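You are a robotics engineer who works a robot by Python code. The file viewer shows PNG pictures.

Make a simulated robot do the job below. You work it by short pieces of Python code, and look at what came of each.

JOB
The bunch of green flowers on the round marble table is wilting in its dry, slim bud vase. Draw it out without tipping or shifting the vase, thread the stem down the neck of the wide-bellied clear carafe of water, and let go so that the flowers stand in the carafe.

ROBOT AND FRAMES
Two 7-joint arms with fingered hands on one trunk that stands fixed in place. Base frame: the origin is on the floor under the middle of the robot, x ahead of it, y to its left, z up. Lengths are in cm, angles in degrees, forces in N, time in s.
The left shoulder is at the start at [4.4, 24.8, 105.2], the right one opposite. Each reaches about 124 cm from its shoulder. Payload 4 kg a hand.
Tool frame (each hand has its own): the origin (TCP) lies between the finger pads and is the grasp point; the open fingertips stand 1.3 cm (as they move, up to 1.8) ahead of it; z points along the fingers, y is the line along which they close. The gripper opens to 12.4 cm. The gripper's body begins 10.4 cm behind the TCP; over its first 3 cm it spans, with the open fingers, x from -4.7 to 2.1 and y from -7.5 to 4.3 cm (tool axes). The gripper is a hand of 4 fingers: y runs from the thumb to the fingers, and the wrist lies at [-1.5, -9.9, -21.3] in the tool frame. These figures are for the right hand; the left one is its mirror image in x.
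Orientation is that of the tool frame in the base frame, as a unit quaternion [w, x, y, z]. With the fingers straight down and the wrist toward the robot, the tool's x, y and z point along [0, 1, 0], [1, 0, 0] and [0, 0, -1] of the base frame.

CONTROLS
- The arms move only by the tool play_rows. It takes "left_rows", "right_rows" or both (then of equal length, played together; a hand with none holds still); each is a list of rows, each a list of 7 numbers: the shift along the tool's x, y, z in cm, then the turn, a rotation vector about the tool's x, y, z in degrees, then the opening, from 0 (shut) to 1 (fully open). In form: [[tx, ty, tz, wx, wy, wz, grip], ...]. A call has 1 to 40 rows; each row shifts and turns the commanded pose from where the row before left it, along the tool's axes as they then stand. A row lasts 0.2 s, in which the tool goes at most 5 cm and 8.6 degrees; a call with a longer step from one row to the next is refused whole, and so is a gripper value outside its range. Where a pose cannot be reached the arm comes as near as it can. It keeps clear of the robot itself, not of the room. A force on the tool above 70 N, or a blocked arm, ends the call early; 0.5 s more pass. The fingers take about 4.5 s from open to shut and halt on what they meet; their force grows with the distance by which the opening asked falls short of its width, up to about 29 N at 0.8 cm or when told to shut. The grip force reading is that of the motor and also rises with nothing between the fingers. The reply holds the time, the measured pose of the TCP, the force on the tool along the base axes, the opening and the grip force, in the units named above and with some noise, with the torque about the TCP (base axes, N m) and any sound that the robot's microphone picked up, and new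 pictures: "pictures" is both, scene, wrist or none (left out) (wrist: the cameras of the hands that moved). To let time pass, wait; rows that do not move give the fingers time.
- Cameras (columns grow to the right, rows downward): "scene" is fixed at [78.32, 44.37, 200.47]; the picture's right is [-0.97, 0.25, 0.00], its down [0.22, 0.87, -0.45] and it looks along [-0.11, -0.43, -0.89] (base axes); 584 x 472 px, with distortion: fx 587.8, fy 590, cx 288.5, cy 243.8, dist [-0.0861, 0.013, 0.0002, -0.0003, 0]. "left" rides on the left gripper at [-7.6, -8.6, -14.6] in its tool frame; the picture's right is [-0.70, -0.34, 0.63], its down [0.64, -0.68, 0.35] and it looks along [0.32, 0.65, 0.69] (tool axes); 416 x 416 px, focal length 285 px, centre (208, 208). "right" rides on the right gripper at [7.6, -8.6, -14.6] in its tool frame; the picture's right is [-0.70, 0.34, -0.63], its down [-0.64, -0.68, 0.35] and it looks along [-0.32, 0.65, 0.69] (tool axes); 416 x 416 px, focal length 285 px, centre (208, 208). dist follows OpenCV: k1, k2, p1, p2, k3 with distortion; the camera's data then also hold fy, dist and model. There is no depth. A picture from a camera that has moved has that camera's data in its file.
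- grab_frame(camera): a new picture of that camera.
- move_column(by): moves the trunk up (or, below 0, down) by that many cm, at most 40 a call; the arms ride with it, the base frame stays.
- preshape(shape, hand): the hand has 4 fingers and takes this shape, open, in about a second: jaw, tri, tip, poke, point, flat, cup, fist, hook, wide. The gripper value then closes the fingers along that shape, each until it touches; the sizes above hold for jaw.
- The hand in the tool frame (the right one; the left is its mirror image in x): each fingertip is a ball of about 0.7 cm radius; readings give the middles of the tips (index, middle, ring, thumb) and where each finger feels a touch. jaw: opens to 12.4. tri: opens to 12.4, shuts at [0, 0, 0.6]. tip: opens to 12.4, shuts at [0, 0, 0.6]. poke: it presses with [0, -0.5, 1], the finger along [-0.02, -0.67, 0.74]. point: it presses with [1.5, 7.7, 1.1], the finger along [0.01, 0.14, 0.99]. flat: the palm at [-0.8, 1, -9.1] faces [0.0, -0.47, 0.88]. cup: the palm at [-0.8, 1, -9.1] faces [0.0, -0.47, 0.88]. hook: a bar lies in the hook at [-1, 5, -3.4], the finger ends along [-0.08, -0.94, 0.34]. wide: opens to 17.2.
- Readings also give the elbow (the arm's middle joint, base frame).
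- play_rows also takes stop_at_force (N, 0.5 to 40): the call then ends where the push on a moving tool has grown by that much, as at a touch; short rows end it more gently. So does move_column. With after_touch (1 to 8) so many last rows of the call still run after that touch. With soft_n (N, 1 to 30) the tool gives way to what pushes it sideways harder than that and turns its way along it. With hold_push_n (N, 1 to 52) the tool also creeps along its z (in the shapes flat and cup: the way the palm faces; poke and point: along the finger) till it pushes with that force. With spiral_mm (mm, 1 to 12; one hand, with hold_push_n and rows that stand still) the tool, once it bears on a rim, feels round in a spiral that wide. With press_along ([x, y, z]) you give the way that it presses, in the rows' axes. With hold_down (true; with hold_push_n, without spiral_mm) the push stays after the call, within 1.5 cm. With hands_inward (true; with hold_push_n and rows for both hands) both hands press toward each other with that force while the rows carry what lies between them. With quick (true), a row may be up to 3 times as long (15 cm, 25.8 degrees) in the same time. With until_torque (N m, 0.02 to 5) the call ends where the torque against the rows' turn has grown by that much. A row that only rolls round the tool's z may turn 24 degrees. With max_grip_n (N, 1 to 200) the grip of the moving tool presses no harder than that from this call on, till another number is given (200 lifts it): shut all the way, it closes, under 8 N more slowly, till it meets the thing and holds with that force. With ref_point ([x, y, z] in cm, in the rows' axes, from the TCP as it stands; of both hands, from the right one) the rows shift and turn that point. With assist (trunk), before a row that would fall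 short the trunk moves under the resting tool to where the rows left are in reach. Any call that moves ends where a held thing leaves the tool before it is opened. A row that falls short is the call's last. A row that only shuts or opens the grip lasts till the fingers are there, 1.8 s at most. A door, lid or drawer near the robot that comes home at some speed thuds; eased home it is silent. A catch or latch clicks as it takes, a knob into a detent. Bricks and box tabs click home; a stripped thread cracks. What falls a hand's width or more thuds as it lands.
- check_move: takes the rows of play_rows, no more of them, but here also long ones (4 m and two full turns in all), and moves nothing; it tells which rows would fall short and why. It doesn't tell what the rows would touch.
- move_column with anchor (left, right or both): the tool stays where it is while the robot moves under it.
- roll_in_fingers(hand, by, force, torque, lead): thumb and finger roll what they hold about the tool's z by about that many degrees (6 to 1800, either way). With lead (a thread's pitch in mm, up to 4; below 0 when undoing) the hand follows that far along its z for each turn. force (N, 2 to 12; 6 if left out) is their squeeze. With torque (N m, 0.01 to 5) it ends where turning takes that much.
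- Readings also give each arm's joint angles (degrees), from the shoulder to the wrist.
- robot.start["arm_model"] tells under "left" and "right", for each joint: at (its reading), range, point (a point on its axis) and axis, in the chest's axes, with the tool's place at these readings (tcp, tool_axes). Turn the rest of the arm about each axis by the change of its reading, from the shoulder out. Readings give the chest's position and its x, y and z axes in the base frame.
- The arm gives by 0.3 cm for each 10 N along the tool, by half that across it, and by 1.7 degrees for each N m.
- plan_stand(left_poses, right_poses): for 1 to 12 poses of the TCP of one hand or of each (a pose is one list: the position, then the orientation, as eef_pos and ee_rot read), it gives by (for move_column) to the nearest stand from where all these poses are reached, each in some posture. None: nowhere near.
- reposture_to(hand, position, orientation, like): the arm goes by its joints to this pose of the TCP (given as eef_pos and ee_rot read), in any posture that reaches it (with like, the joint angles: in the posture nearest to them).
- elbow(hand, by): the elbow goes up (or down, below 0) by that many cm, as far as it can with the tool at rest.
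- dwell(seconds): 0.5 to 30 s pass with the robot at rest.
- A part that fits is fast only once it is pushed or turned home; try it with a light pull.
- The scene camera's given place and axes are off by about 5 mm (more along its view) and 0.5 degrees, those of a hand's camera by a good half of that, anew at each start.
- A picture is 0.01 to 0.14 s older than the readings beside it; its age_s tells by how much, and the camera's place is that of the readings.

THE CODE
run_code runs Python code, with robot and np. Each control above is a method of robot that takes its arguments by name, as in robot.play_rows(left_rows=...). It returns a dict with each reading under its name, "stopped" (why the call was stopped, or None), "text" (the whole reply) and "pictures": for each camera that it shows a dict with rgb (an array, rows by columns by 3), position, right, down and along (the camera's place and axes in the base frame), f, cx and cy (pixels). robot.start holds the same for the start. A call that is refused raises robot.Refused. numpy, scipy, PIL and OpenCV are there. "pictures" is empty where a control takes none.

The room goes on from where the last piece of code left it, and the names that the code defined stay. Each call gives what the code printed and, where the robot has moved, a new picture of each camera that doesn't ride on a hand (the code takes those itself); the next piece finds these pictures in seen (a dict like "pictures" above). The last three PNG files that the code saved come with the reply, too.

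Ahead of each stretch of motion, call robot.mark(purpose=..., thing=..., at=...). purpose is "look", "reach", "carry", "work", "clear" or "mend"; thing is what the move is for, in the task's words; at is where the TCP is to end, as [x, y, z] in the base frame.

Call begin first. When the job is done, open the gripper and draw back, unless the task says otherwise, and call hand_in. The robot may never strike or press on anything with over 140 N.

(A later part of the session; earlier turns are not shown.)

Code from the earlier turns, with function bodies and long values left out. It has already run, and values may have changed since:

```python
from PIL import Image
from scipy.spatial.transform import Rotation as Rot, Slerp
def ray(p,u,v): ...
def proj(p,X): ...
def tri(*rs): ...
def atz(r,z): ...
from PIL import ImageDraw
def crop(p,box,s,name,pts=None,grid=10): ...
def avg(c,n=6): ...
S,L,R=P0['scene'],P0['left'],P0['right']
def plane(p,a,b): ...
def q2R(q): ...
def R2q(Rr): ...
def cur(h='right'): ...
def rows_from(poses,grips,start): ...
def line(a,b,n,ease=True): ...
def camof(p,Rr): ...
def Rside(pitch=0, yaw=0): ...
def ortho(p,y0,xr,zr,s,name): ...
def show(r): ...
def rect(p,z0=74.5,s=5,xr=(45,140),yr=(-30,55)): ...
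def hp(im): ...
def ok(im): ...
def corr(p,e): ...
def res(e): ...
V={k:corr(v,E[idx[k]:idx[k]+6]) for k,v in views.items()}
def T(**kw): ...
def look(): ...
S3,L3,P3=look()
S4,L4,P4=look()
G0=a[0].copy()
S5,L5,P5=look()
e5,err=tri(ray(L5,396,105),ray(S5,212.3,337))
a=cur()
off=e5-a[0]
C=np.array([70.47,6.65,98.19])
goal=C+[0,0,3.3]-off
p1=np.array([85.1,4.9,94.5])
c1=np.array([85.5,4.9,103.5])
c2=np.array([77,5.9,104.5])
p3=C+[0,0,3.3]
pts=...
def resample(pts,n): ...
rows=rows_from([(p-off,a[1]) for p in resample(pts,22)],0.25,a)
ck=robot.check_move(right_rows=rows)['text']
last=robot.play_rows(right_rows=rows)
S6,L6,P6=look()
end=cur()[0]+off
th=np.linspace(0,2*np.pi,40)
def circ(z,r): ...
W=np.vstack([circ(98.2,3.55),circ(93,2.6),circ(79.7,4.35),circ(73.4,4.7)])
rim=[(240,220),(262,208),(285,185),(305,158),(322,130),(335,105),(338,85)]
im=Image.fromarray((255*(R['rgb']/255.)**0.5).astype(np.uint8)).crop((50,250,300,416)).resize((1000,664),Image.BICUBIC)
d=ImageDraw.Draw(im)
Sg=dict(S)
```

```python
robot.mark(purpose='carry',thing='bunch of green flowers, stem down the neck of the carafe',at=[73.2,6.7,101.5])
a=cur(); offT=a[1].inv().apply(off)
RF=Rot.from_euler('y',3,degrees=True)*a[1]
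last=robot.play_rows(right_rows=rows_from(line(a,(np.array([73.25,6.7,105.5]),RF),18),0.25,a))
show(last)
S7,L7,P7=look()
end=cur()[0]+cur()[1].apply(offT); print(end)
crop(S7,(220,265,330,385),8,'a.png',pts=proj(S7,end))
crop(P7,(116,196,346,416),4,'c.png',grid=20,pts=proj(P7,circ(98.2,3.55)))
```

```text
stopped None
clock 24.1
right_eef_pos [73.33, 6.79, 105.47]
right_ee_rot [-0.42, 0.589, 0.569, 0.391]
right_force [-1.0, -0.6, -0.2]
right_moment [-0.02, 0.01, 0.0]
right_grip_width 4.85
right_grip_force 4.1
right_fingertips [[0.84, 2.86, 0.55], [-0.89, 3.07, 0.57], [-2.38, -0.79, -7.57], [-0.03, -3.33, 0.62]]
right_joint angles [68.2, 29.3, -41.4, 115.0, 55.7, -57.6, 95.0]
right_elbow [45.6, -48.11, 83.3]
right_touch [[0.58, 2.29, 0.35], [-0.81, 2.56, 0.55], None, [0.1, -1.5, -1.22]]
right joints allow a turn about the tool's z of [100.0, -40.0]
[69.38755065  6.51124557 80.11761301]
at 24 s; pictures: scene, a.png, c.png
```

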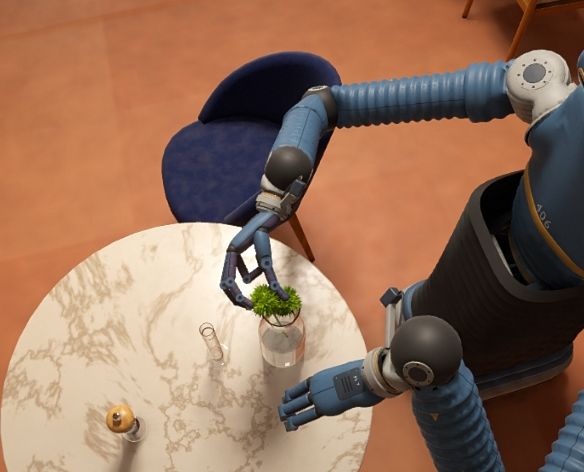

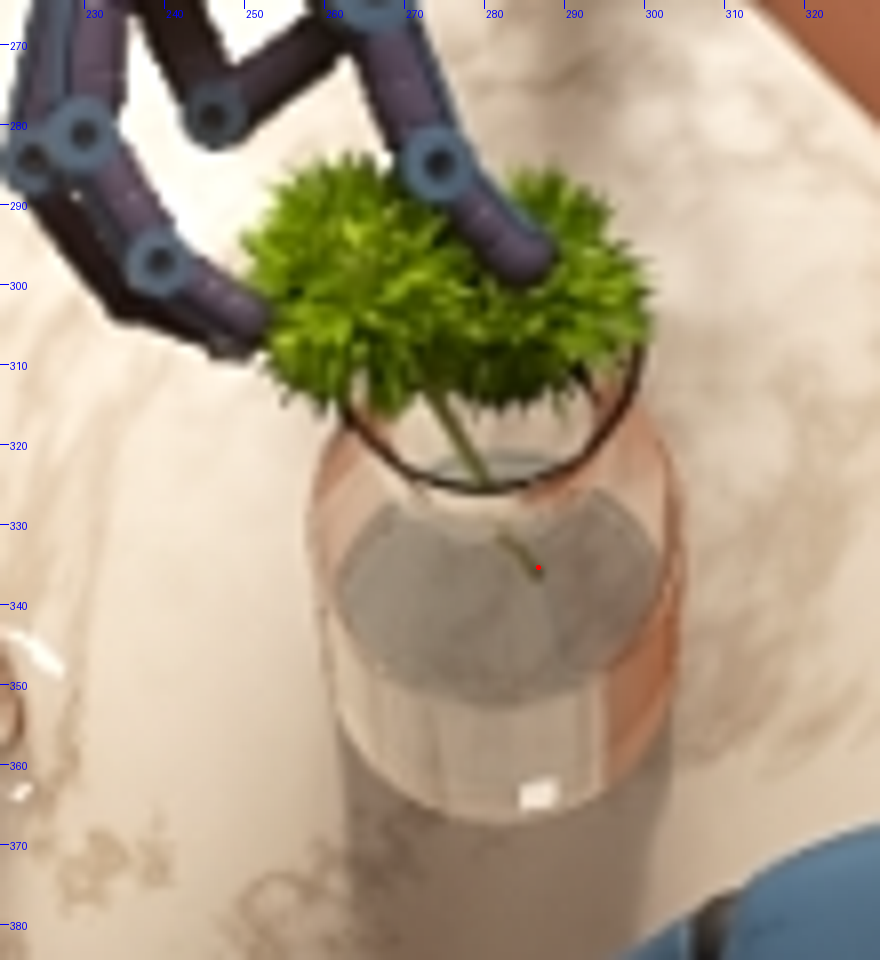

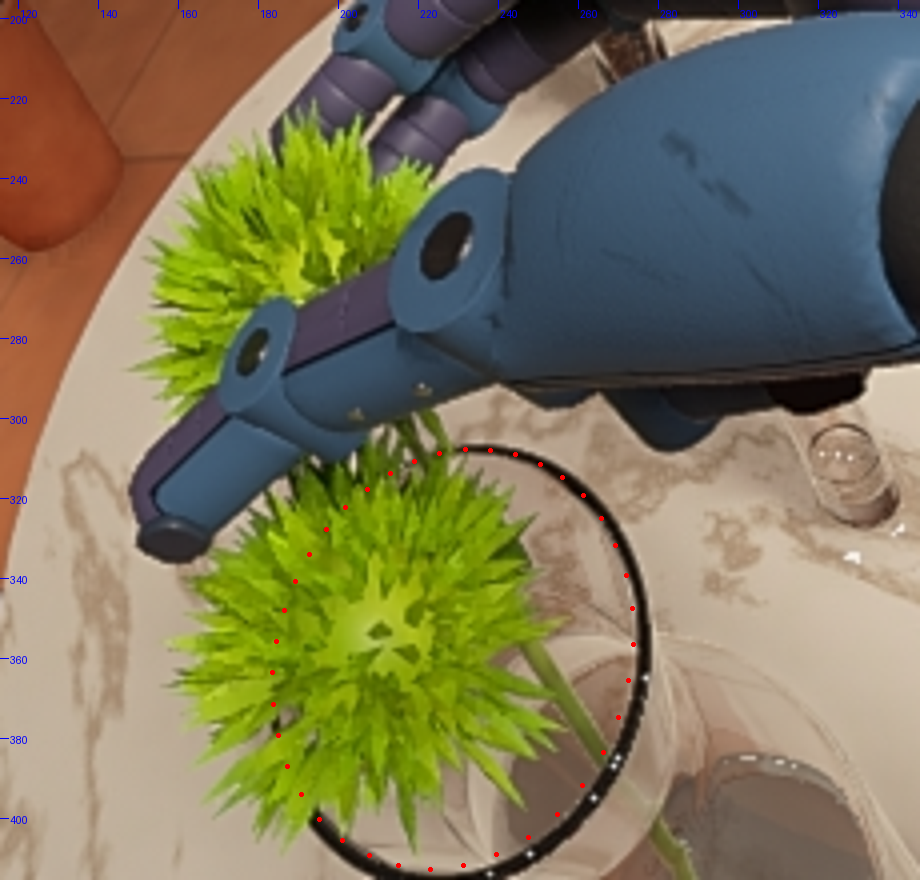

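```python
print('head1',tri(ray(S7,285.5,300.5),ray(P7,207,353)))
a=cur()
last=robot.play_rows(right_rows=rows_from(line(a,(np.array([73.3,6.65,101.4]),RF),14,ease=False),0.25,a),stop_at_force=1.2)
show(last)
S8,L8,P8=look()
end=cur()[0]+cur()[1].apply(offT); print(end)
crop(S8,(220,265,330,385),8,'a.png',pts=proj(S8,end))
crop(P8,(116,196,346,416),4,'c.png',grid=20,pts=proj(P8,np.vstack([circ(98.2,3.55),end])))
```

```text
head1 (array([ 69.50721547,   6.56766162, 100.83099647]), [0.06, 0.06])
stopped stopped in row 11 (right hand): the force on the tool changed by as much as was asked; the commanded pose now lies on the row's line, as far along as the tool got
clock 26.7
right_eef_pos [73.25, 6.57, 102.99]
right_ee_rot [-0.423, 0.59, 0.567, 0.389]
right_force [0.7, -0.1, 1.2]
right_moment [-0.01, -0.02, -0.05]
right_grip_width 4.73
right_grip_force 4.2
right_fingertips [[0.91, 2.78, 0.5], [-0.89, 3.07, 0.57], [-2.38, -0.79, -7.57], [0.06, -3.5, 0.7]]
right_joint angles [66.3, 30.2, -42.1, 115.2, 55.3, -56.0, 94.7]
right_elbow [44.35, -48.69, 82.17]
right_touch [[0.62, 2.25, 0.49], [-0.8, 2.59, 0.5], None, [0.14, -1.45, -1.14]]
right joints allow a turn about the tool's z of [110.0, -40.0]
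stopped in row 11 (right hand) the force on the tool changed by as much as was asked; the commanded pose now lies on the row's line, as far along as the tool got
[69.09909784  6.33931384 77.67042393]
at 27 s; pictures: scene, a.png, c.png
```

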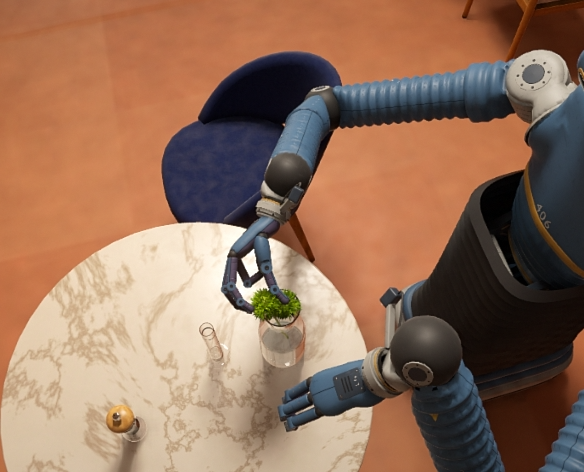

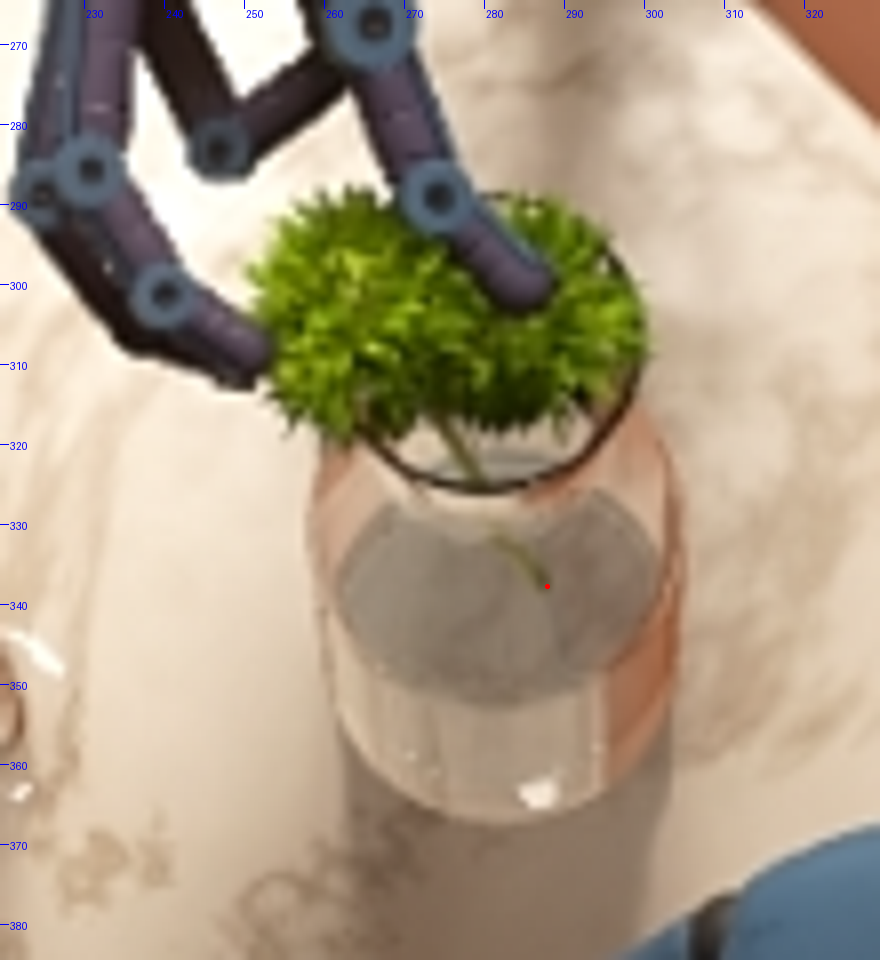

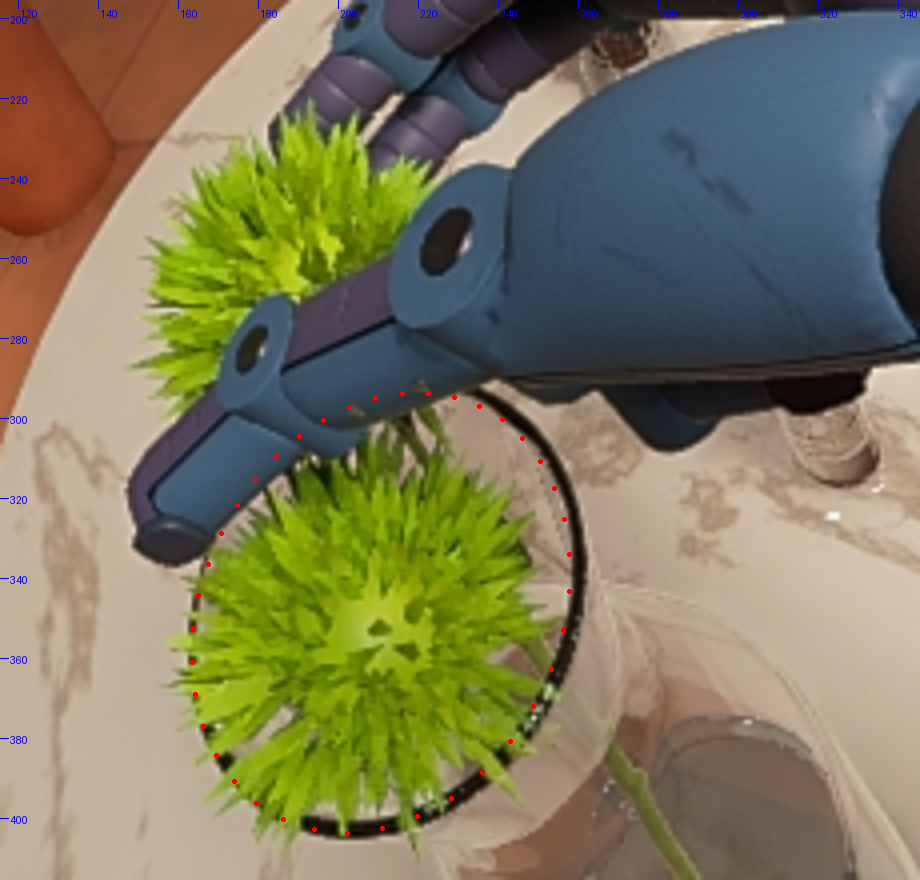

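```python
r=robot.grab_frame(camera='right'); print(list(r.keys()))
r=robot.dwell(seconds=0.6); print({k:v for k,v in r.items() if 'force' in k or 'moment' in k}); last=r; print(cur()[0])
```

```text
['stopped', 'text', 'taken', 'pictures']
{'left_force': [0.1, -0.6, 0.5], 'left_mean force': [0.12, 0.1, 0.07], 'left_moment': [0.02, 0.0, -0.02], 'left_grip_force': 0.0, 'right_force': [0.3, 0.7, 0.7], 'right_mean force': [0.2, -0.28, 0.62], 'right_moment': [0.02, 0.04, 0.02], 'right_grip_force': 3.5}
[ 73.26   6.59 103.  ]
at 27 s; pictures: scene
```

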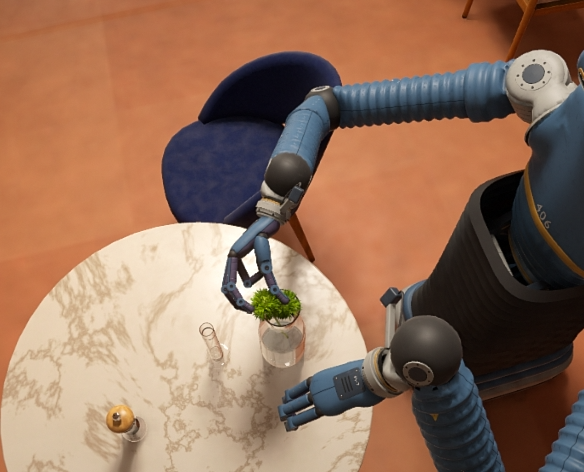

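```python
print('leaf tip',T(P1=(150.5,189.5),P2=(183,293.5)))
def intool(p,pose):
    q=dict(p); Ri=pose[1].inv(); q['position']=Ri.apply(p['position']-pose[0])
    for k in ('right','down','along'): q[k]=Ri.apply(p[k])
    return q
crop(P8,(150,290,330,416),7,'a.png',grid=10,pts=proj(P8,np.vstack([circ(77.4,4.2)])))
crop(S8,(240,275,315,375),12,'b.png',pts=proj(S8,np.vstack([circ(77.4,4.35)])))
crop(S6,(230,215,310,285),12,'c.png')
```

```text
leaf tip (array([88.6 ,  3.79, 96.74]), [0.01, 0.01])
at 27 s; pictures: a.png, b.png, c.png
```

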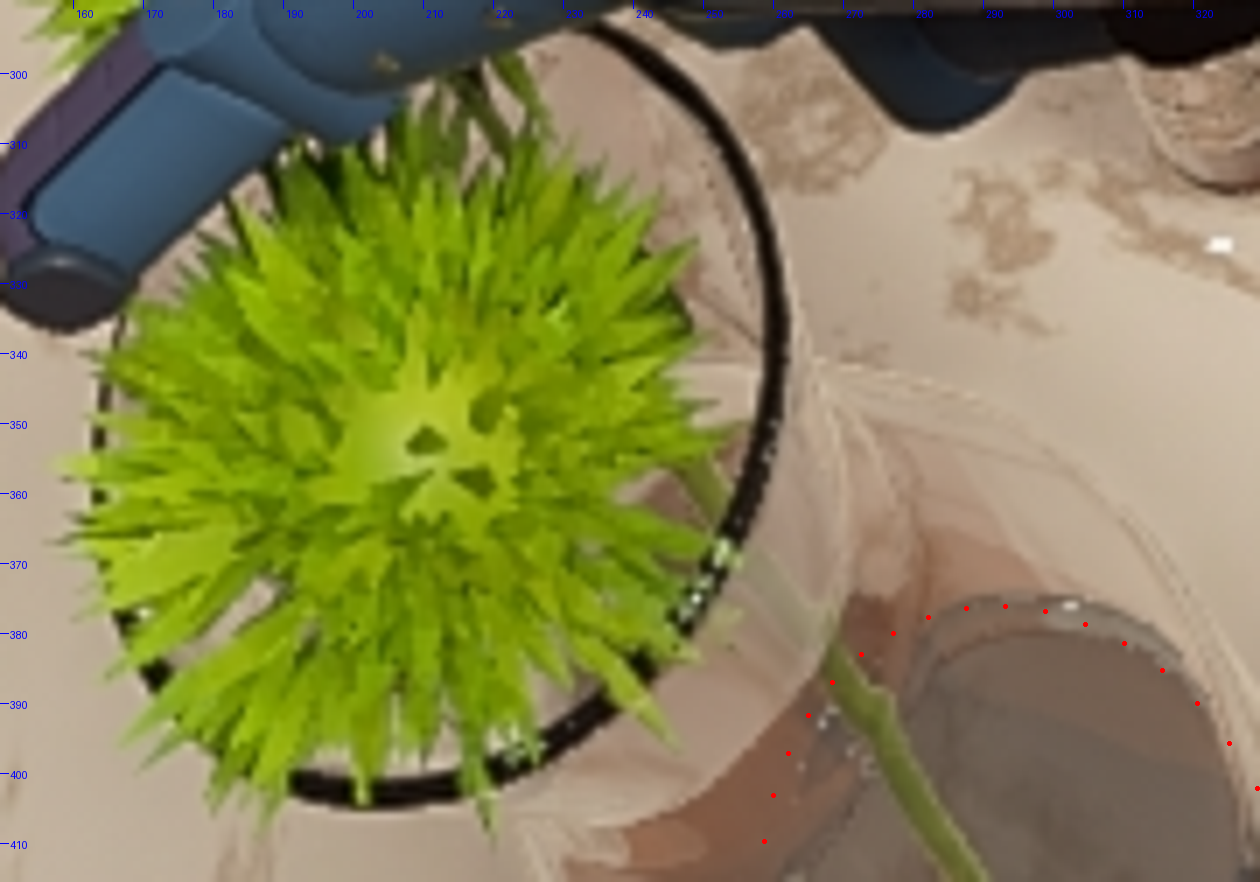

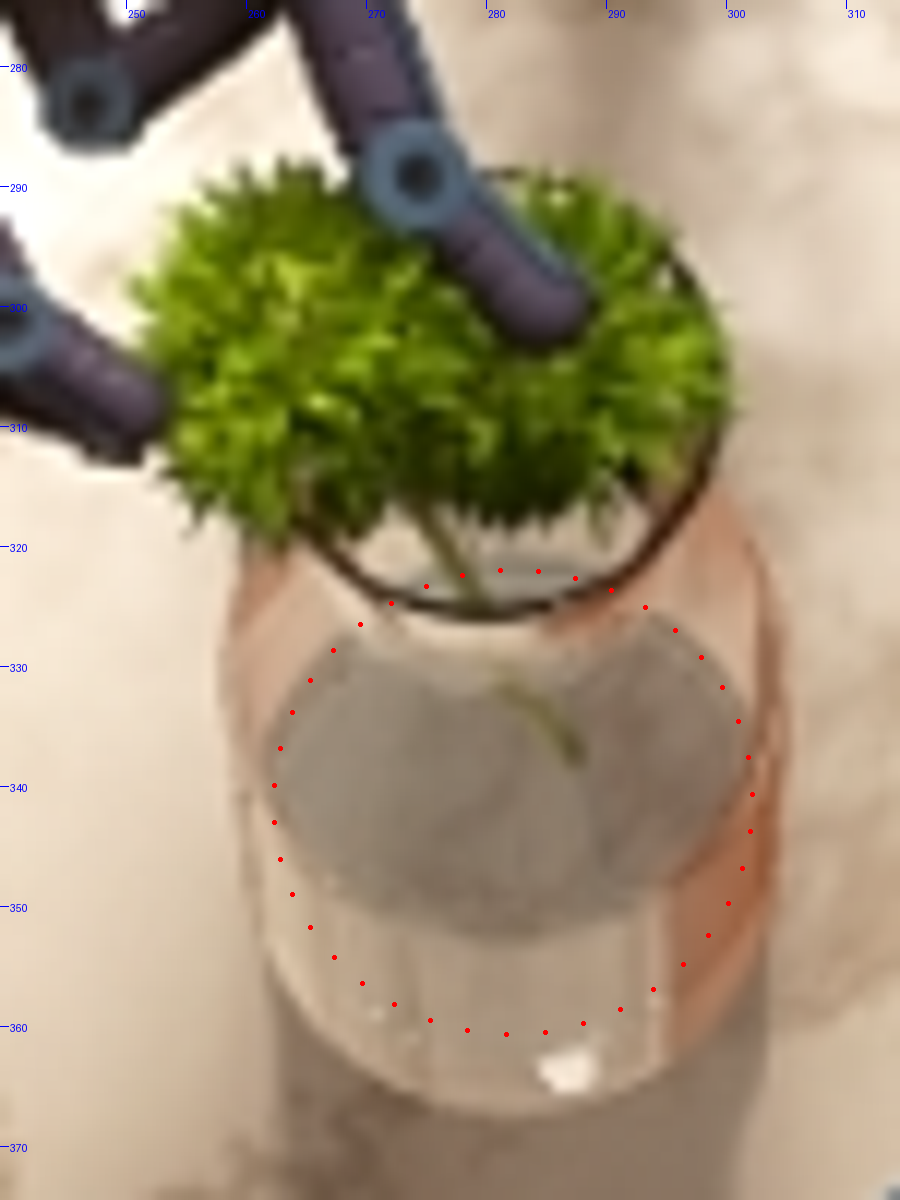

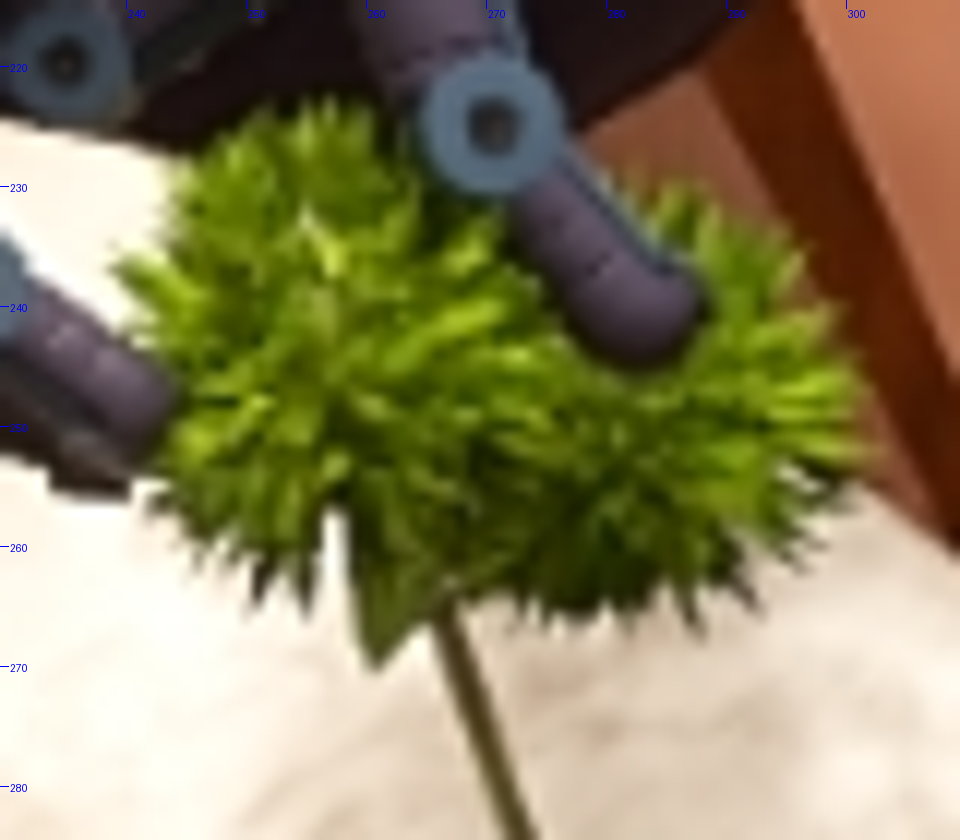

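```python
robot.mark(purpose='carry',thing='bunch of green flowers, seated in the carafe',at=[73.9,6.55,101.5])
a=cur()
ps=[(a[0]+np.array(d),a[1]) for d in [(0.2,-0.01,-0.08),(0.4,-0.02,-0.2),(0.55,-0.03,-0.4),(0.62,-0.04,-0.6),(0.65,-0.04,-0.8),(0.65,-0.04,-1.0),(0.65,-0.04,-1.2),(0.65,-0.04,-1.4),(0.65,-0.04,-1.6)]]
last=robot.play_rows(right_rows=rows_from(ps,0.25,a)+[[0,0,0,0,0,0,0.25]]*3,stop_at_force=1.2)
show(last)
S9,L9,P9=look()
end=cur()[0]+cur()[1].apply(offT); print(end)
crop(S9,(240,275,315,375),12,'a.png',pts=proj(S9,end))
crop(P9,(116,196,346,416),4,'c.png',grid=20,pts=proj(P9,np.vstack([circ(98.2,3.55),end])))
```

```text
stopped stopped in row 3 (right hand): the force on the tool changed by as much as was asked; the commanded pose now lies on the row's line, as far along as the tool got
clock 28.5
right_eef_pos [73.49, 6.57, 102.87]
right_ee_rot [-0.424, 0.591, 0.566, 0.389]
right_force [0.2, 0.6, 0.7]
right_moment [0.04, 0.04, -0.02]
right_grip_width 4.71
right_grip_force 4.1
right_fingertips [[0.91, 2.78, 0.5], [-0.89, 3.07, 0.57], [-2.38, -0.79, -7.57], [0.06, -3.5, 0.7]]
right_joint angles [66.4, 30.0, -42.2, 114.9, 55.3, -55.9, 94.5]
right_elbow [44.62, -48.68, 82.17]
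right_touch [[0.62, 2.36, 0.55], [-0.85, 2.59, 0.49], None, [0.12, -1.5, -1.2]]
right joints allow a turn about the tool's z of [110.0, -40.0]
stopped in row 3 (right hand) the force on the tool changed by as much as was asked; the commanded pose now lies on the row's line, as far along as the tool got
[69.26897424  6.37388271 77.56172829]
at 28 s; pictures: scene, a.png, c.png
```

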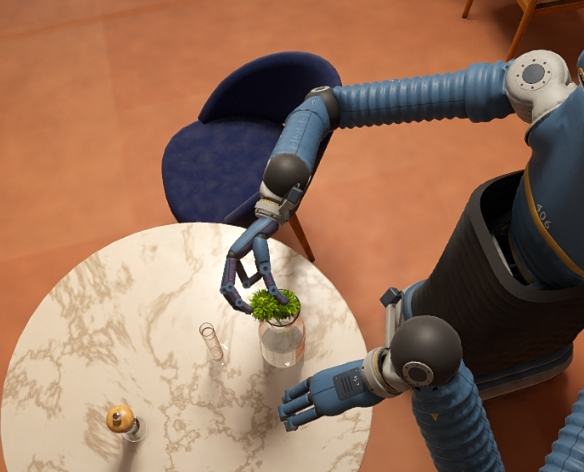

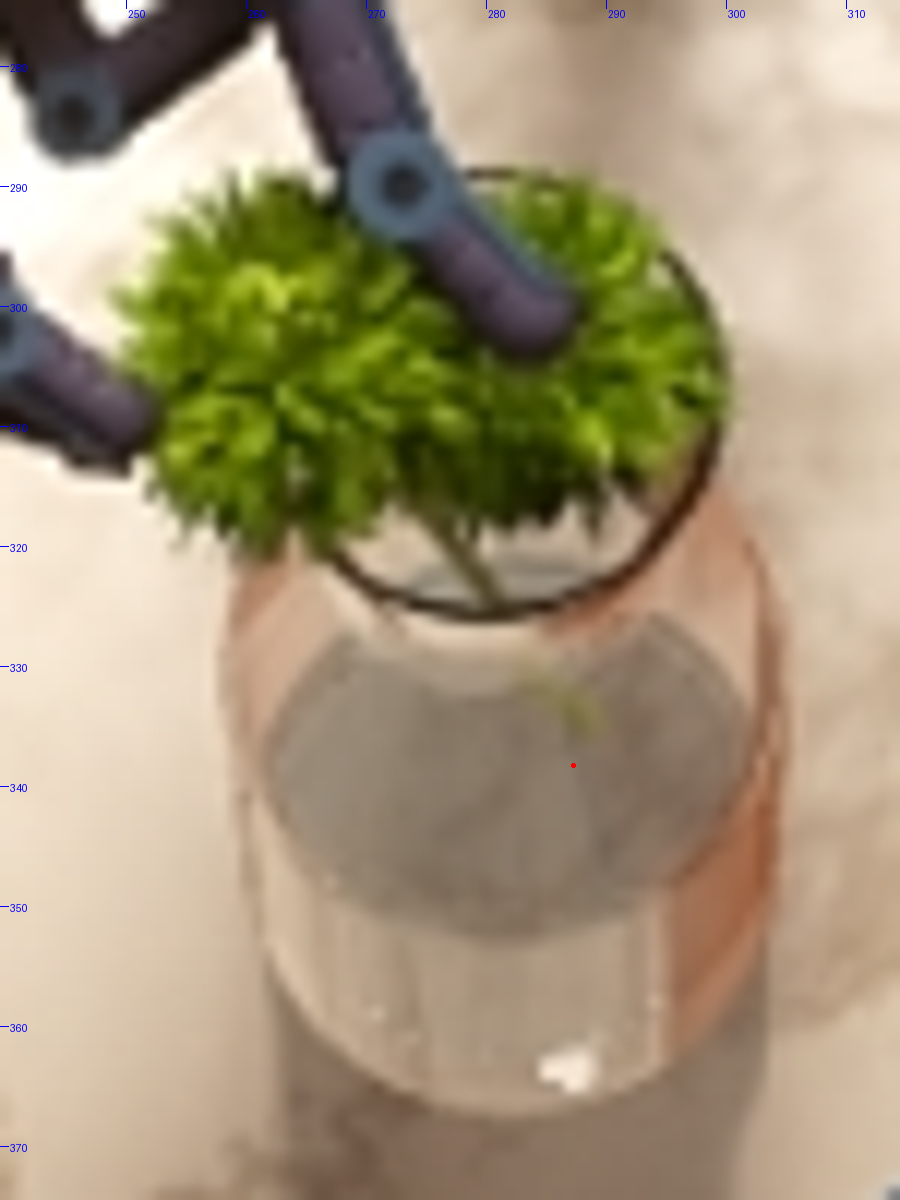

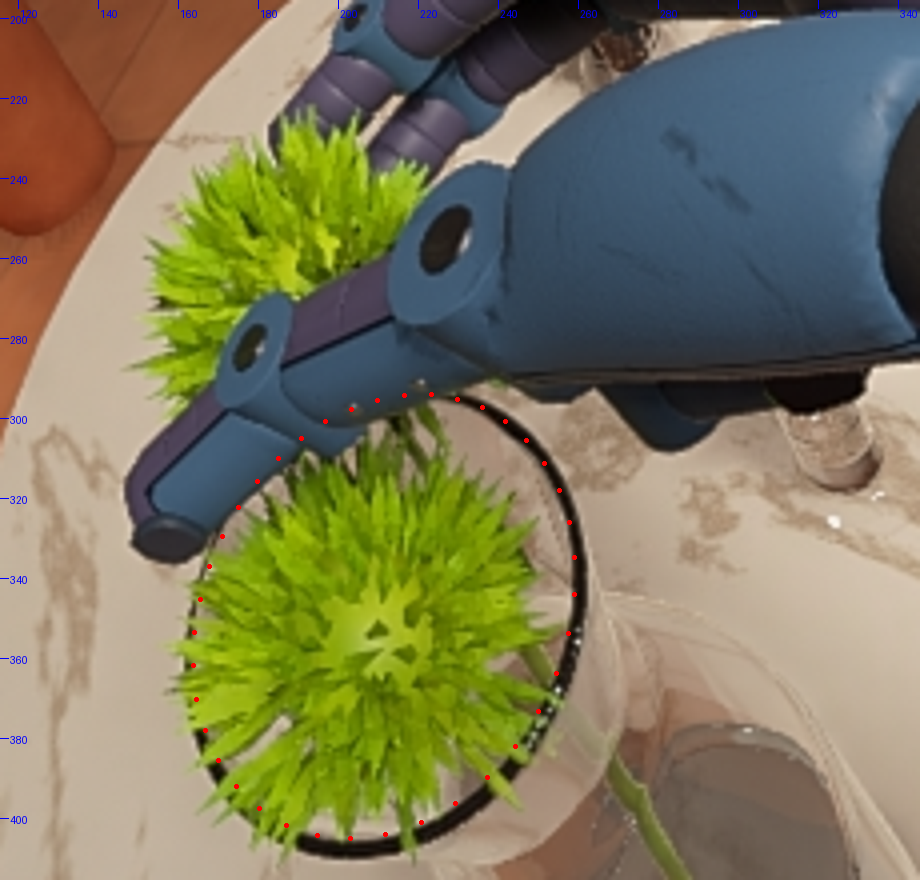

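```python
pose4=(np.array([86.67,4.95,101.94]),q2R([-0.404,0.58,0.58,0.404]))
pose5=(np.array([87.22,5.01,111.76]),q2R([-0.407,0.578,0.579,0.406]))
pose6=(np.array([73.22,6.7,127.13]),q2R([-0.407,0.578,0.579,0.406]))
pose7=(np.array([73.33,6.79,105.47]),q2R([-0.42,0.589,0.569,0.391]))
now=cur()
def rep(n,Xt):
    X=now[0]+now[1].apply(Xt); print(n,X.round(2),'radial',np.linalg.norm(X[:2]-C[:2]).round(2))
X,e=tri(ray(intool(S6,pose6),261,270),ray(intool(S5,pose5),185.5,314.5),ray(intool(L4,pose4),352,40)); print(e); rep('leaf +y',X)
rep('leaf -y',pose4[1].inv().apply(np.array([88.3,3.79,96.74])-pose4[0]))
rep('head1',pose7[1].inv().apply(np.array([69.5,6.57,100.83])-pose7[0]))
crop(L4,(316,0,416,90),10,'a.png')
crop(P3,(140,210,290,416),5,'b.png')
ortho(V['P1'],5.0,(78,92),(90,106),60,'c.png')
```

```text
[0.88, 0.46, 1.08]
leaf +y [73.33  8.67 99.17] radial 3.5
leaf -y [74.8   5.45 97.57] radial 4.49
head1 [69.61  6.37 98.27] radial 0.91
at 28 s; pictures: a.png, b.png, c.png
```

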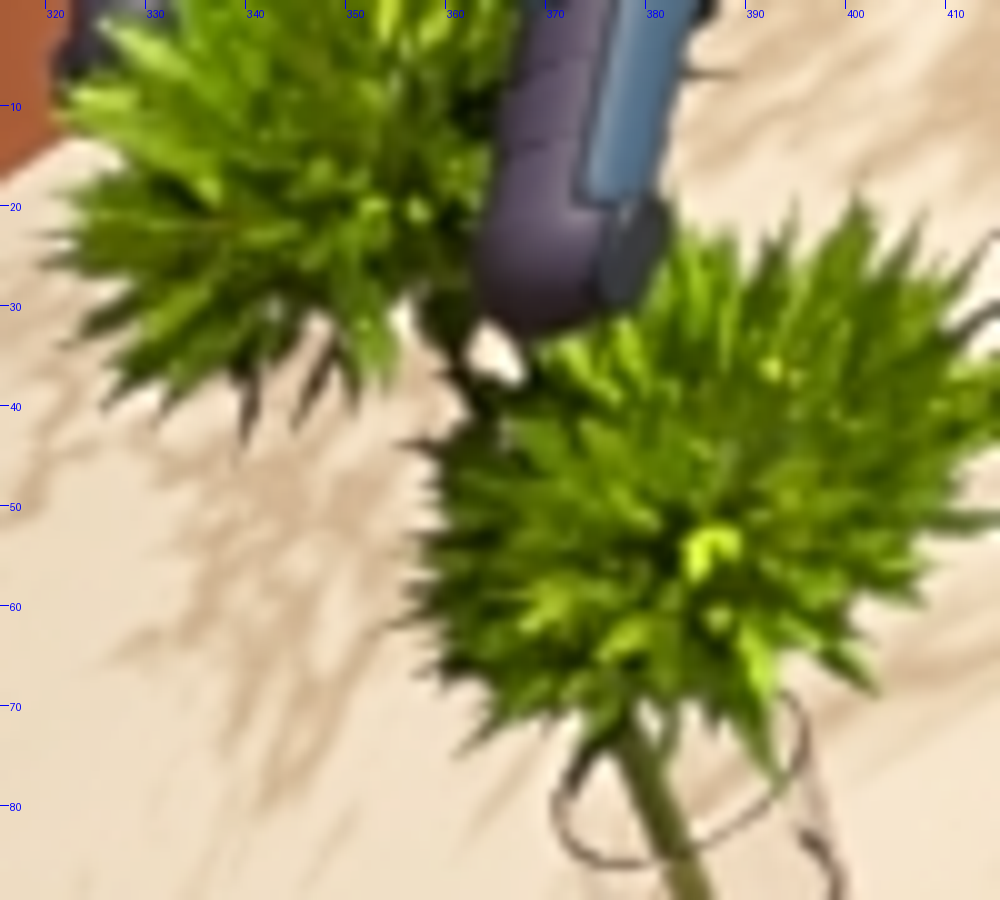

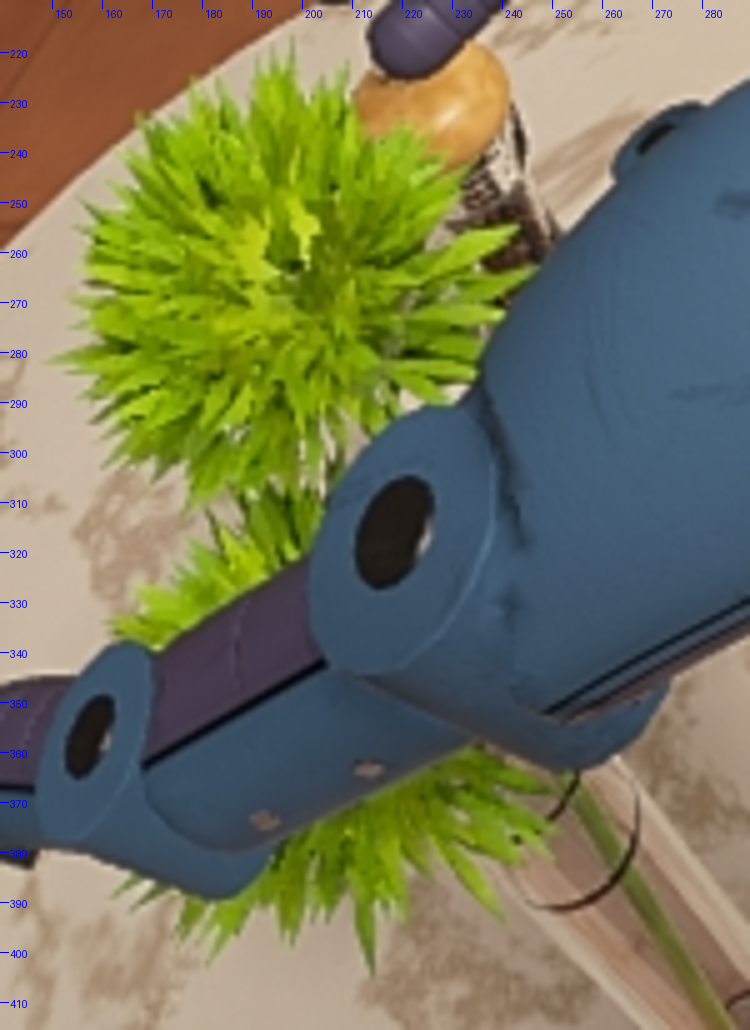

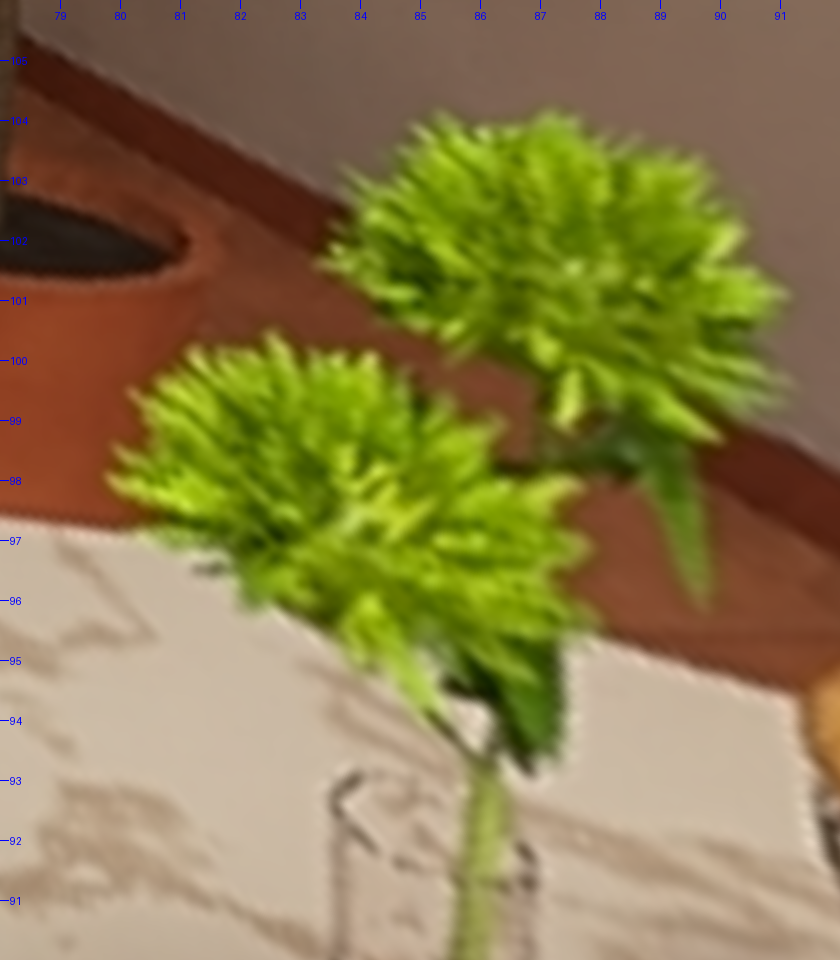

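```python
a=cur()
ps=[(a[0]+np.array(d),a[1]) for d in [(0.2,0.05,0.04),(0.4,0.1,0.04)]]
last=robot.play_rows(right_rows=rows_from(ps,0.25,a)+[[0,0,0,0,0,0,0.25]]*4)
show(last)
S10,L10,P10=look()
end=cur()[0]+cur()[1].apply(offT); print(end)
crop(S10,(240,275,315,375),12,'a.png',pts=proj(S10,end))
crop(P10,(116,196,346,416),4,'c.png',grid=20)
```

```text
stopped None
clock 29.8
right_eef_pos [74.02, 6.62, 102.94]
right_ee_rot [-0.424, 0.59, 0.567, 0.389]
right_force [0.3, -0.2, -0.2]
right_moment [0.02, 0.01, -0.01]
right_grip_width 4.6
right_grip_force 4.0
right_fingertips [[0.91, 2.78, 0.5], [-0.94, 3.06, 0.53], [-2.38, -0.79, -7.57], [-0.06, -3.32, 0.69]]
right_joint angles [66.6, 29.8, -42.2, 114.3, 55.6, -55.8, 94.1]
right_elbow [44.82, -48.8, 82.32]
left_mean force [0.26, -0.48, -0.02]
right_mean force [-0.31, 0.15, 0.24]
right_touch [None, [-0.93, 2.6, 0.48], None, [0.02, -1.38, -1.18]]
right joints allow a turn about the tool's z of [110.0, -40.0]
[69.84056457  6.41594083 77.62488956]
at 30 s; pictures: scene, a.png, c.png
```

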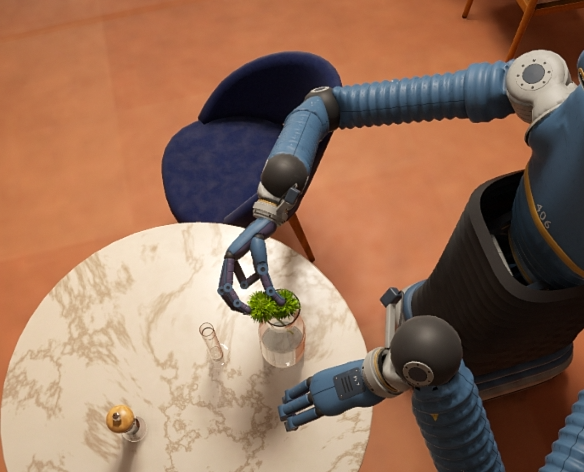

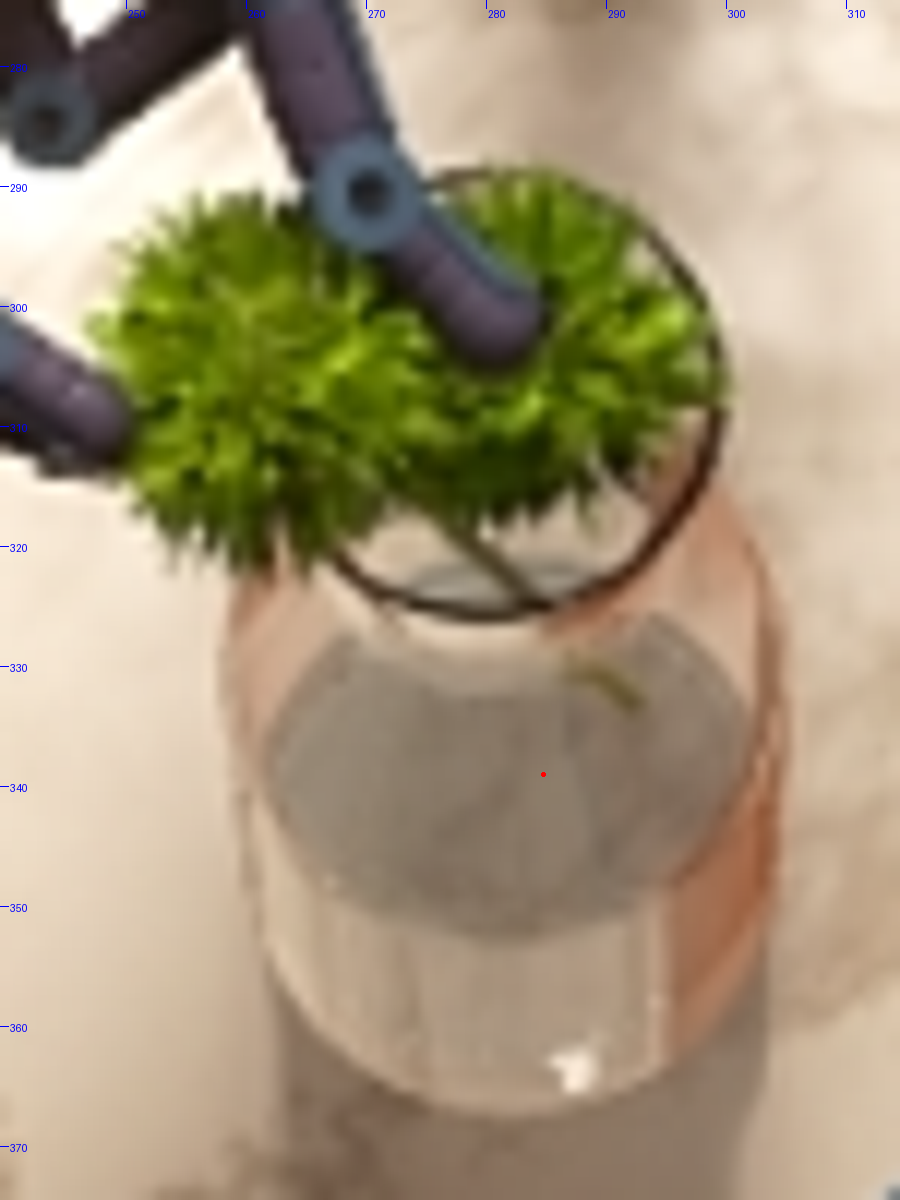

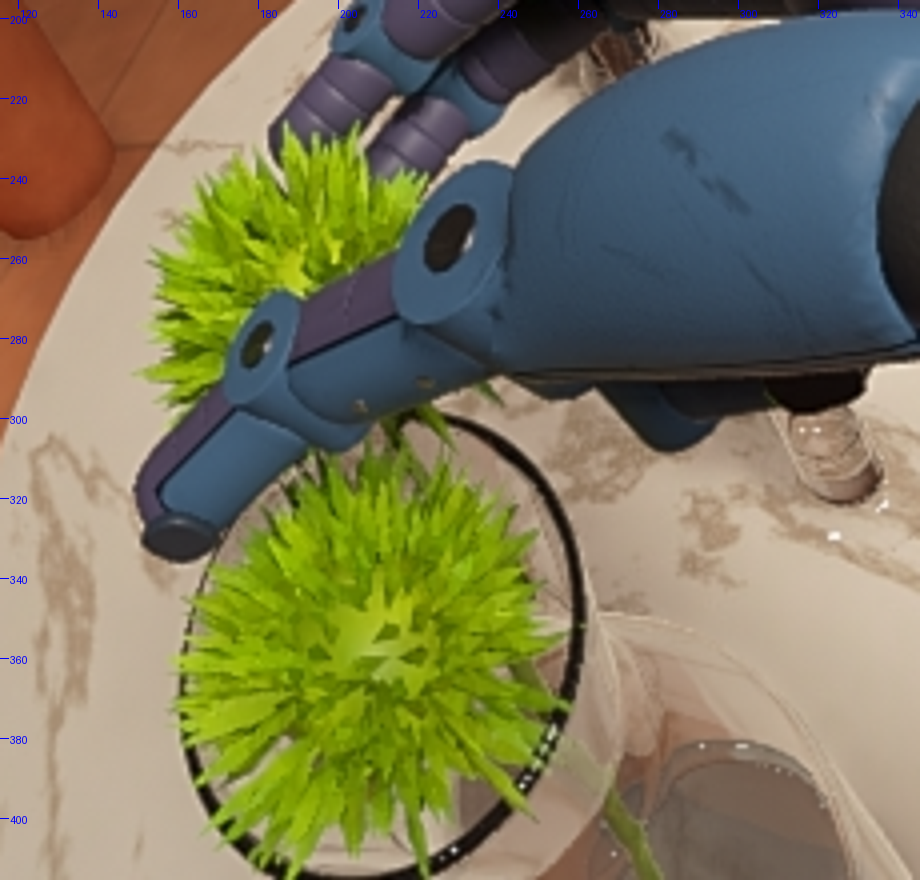

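```python
a=cur()
ps=line(a,(a[0]+[-0.2,0.1,-1.6],a[1]),8,ease=False)
last=robot.play_rows(right_rows=rows_from(ps,0.25,a)+[[0,0,0,0,0,0,0.25]]*3,stop_at_force=1.8)
show(last)
S11,L11,P11=look()
crop(S11,(240,275,315,375),12,'a.png')
crop(P11,(116,196,346,416),4,'c.png',grid=20)
```

```text
stopped stopped in row 3 (right hand): the force on the tool changed by as much as was asked; the commanded pose now lies on the row's line, as far along as the tool got
clock 30.9
right_eef_pos [74.0, 6.65, 102.91]
right_ee_rot [-0.424, 0.59, 0.567, 0.388]
right_force [-0.4, -0.3, 0.6]
right_moment [-0.03, 0.01, 0.04]
right_grip_width 4.56
right_grip_force 4.8
right_fingertips [[0.91, 2.78, 0.5], [-0.94, 3.06, 0.53], [-2.38, -0.79, -7.57], [-0.06, -3.14, 0.66]]
right_joint angles [66.5, 29.8, -42.2, 114.3, 55.5, -55.8, 94.1]
right_elbow [44.79, -48.27, 82.11]
right_touch [None, [-0.86, 2.61, 0.53], None, [0.09, -1.4, -1.16]]
right joints allow a turn about the tool's z of [110.0, -40.0]
stopped in row 3 (right hand) the force on the tool changed by as much as was asked; the commanded pose now lies on the row's line, as far along as the tool got
at 31 s; pictures: scene, a.png, c.png
```

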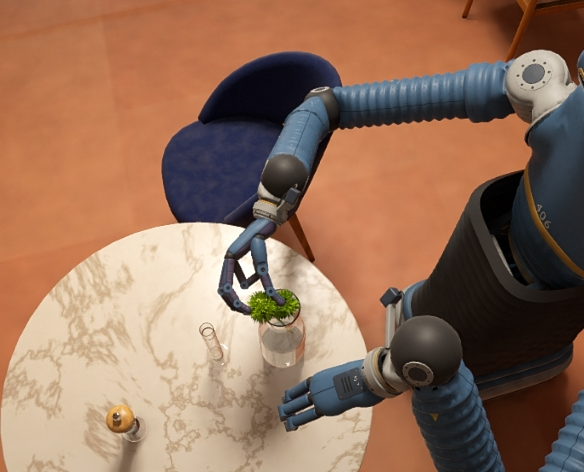

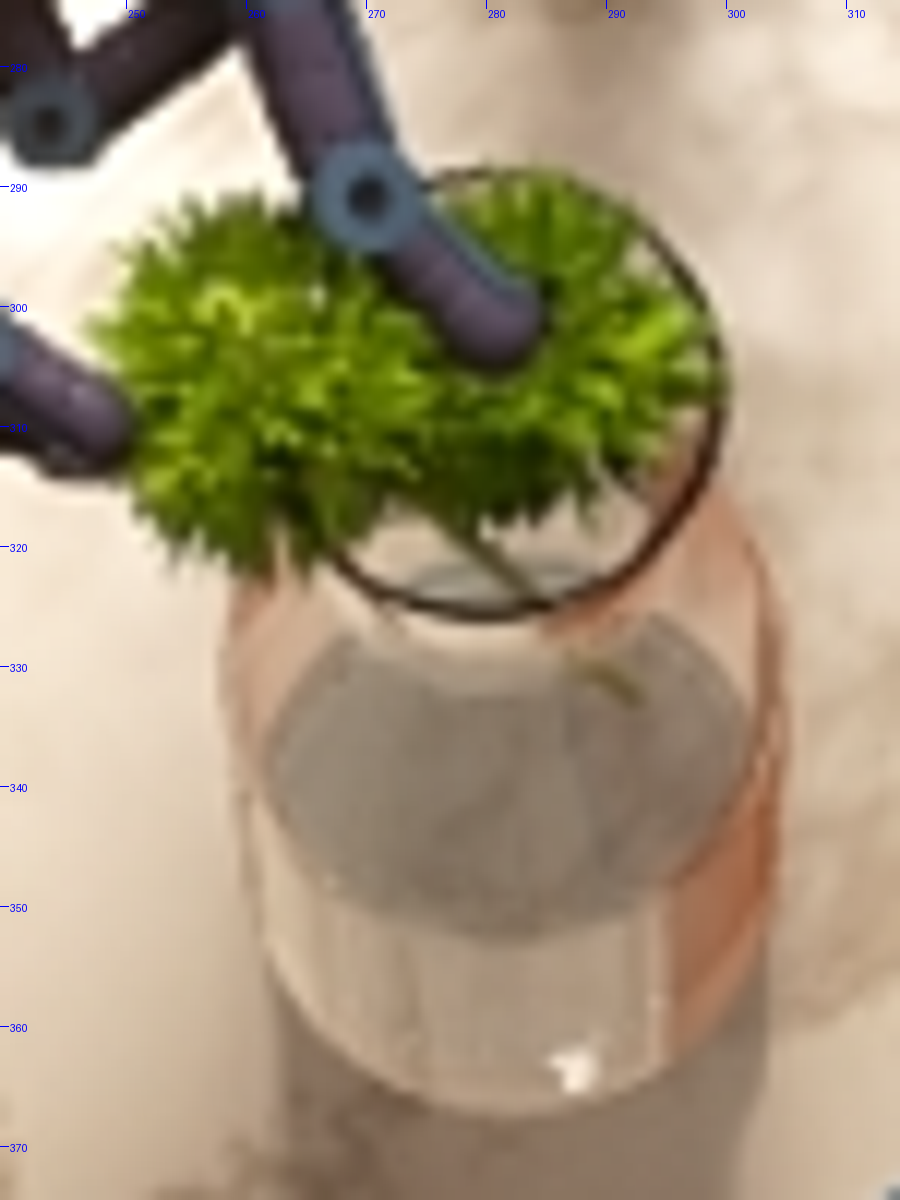

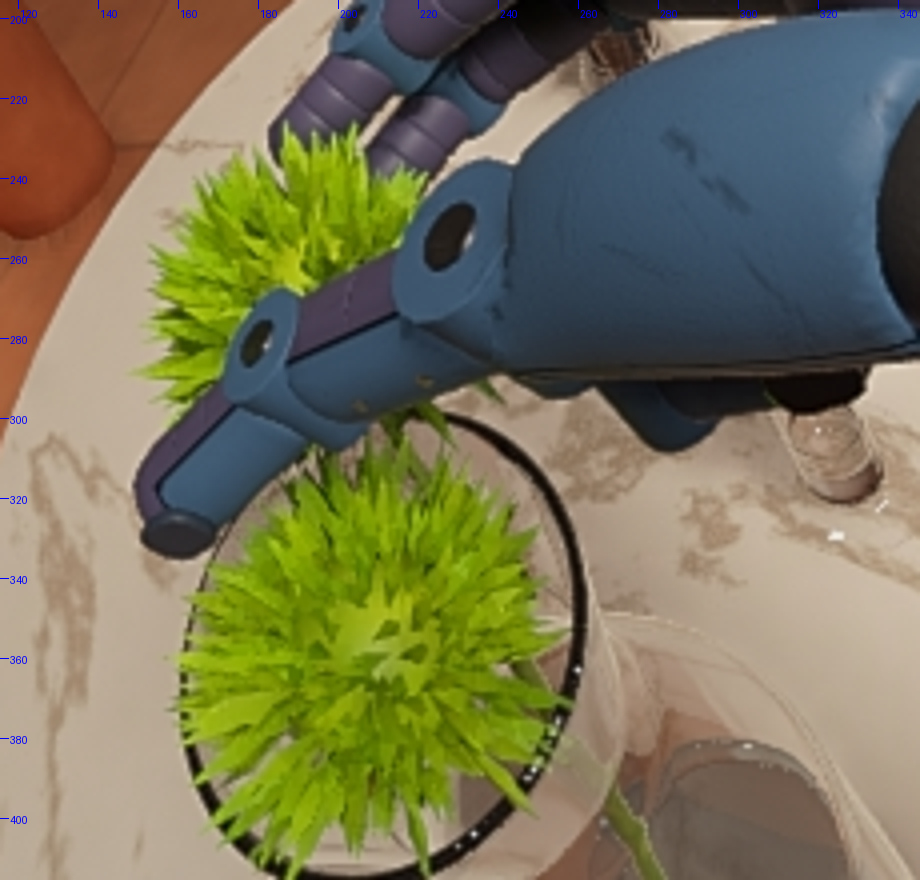

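```python
robot.mark(purpose='clear',thing='bunch of green flowers',at=[72.0,-10.0,111.0])
last=robot.play_rows(right_rows=[[0,0,0,0,0,0,g] for g in (0.45,0.55,0.75,0.75)])
show(last)
S12,L12,P12=look()
crop(S12,(230,275,315,375),10,'a.png')
crop(P12,(116,196,346,416),4,'c.png',grid=20)
```

```text
stopped None
clock 33.9
right_eef_pos [74.0, 6.66, 102.89]
right_ee_rot [-0.423, 0.59, 0.566, 0.39]
right_force [0.6, -0.3, 0.0]
right_moment [0.02, 0.03, 0.0]
right_grip_width 9.25
right_grip_force 0.1
right_fingertips [[0.91, 5.25, 0.48], [-0.84, 5.29, 0.52], [-2.46, -1.05, -6.67], [-0.06, -5.49, 0.4]]
right_joint angles [66.5, 29.8, -42.2, 114.3, 55.4, -55.7, 94.1]
right_elbow [44.79, -48.27, 82.11]
left_mean force [-0.1, -0.01, 0.04]
right_mean force [-0.17, -0.03, 0.15]
right joints allow a turn about the tool's z of [110.0, -40.0]
at 34 s; pictures: scene, a.png, c.png
```

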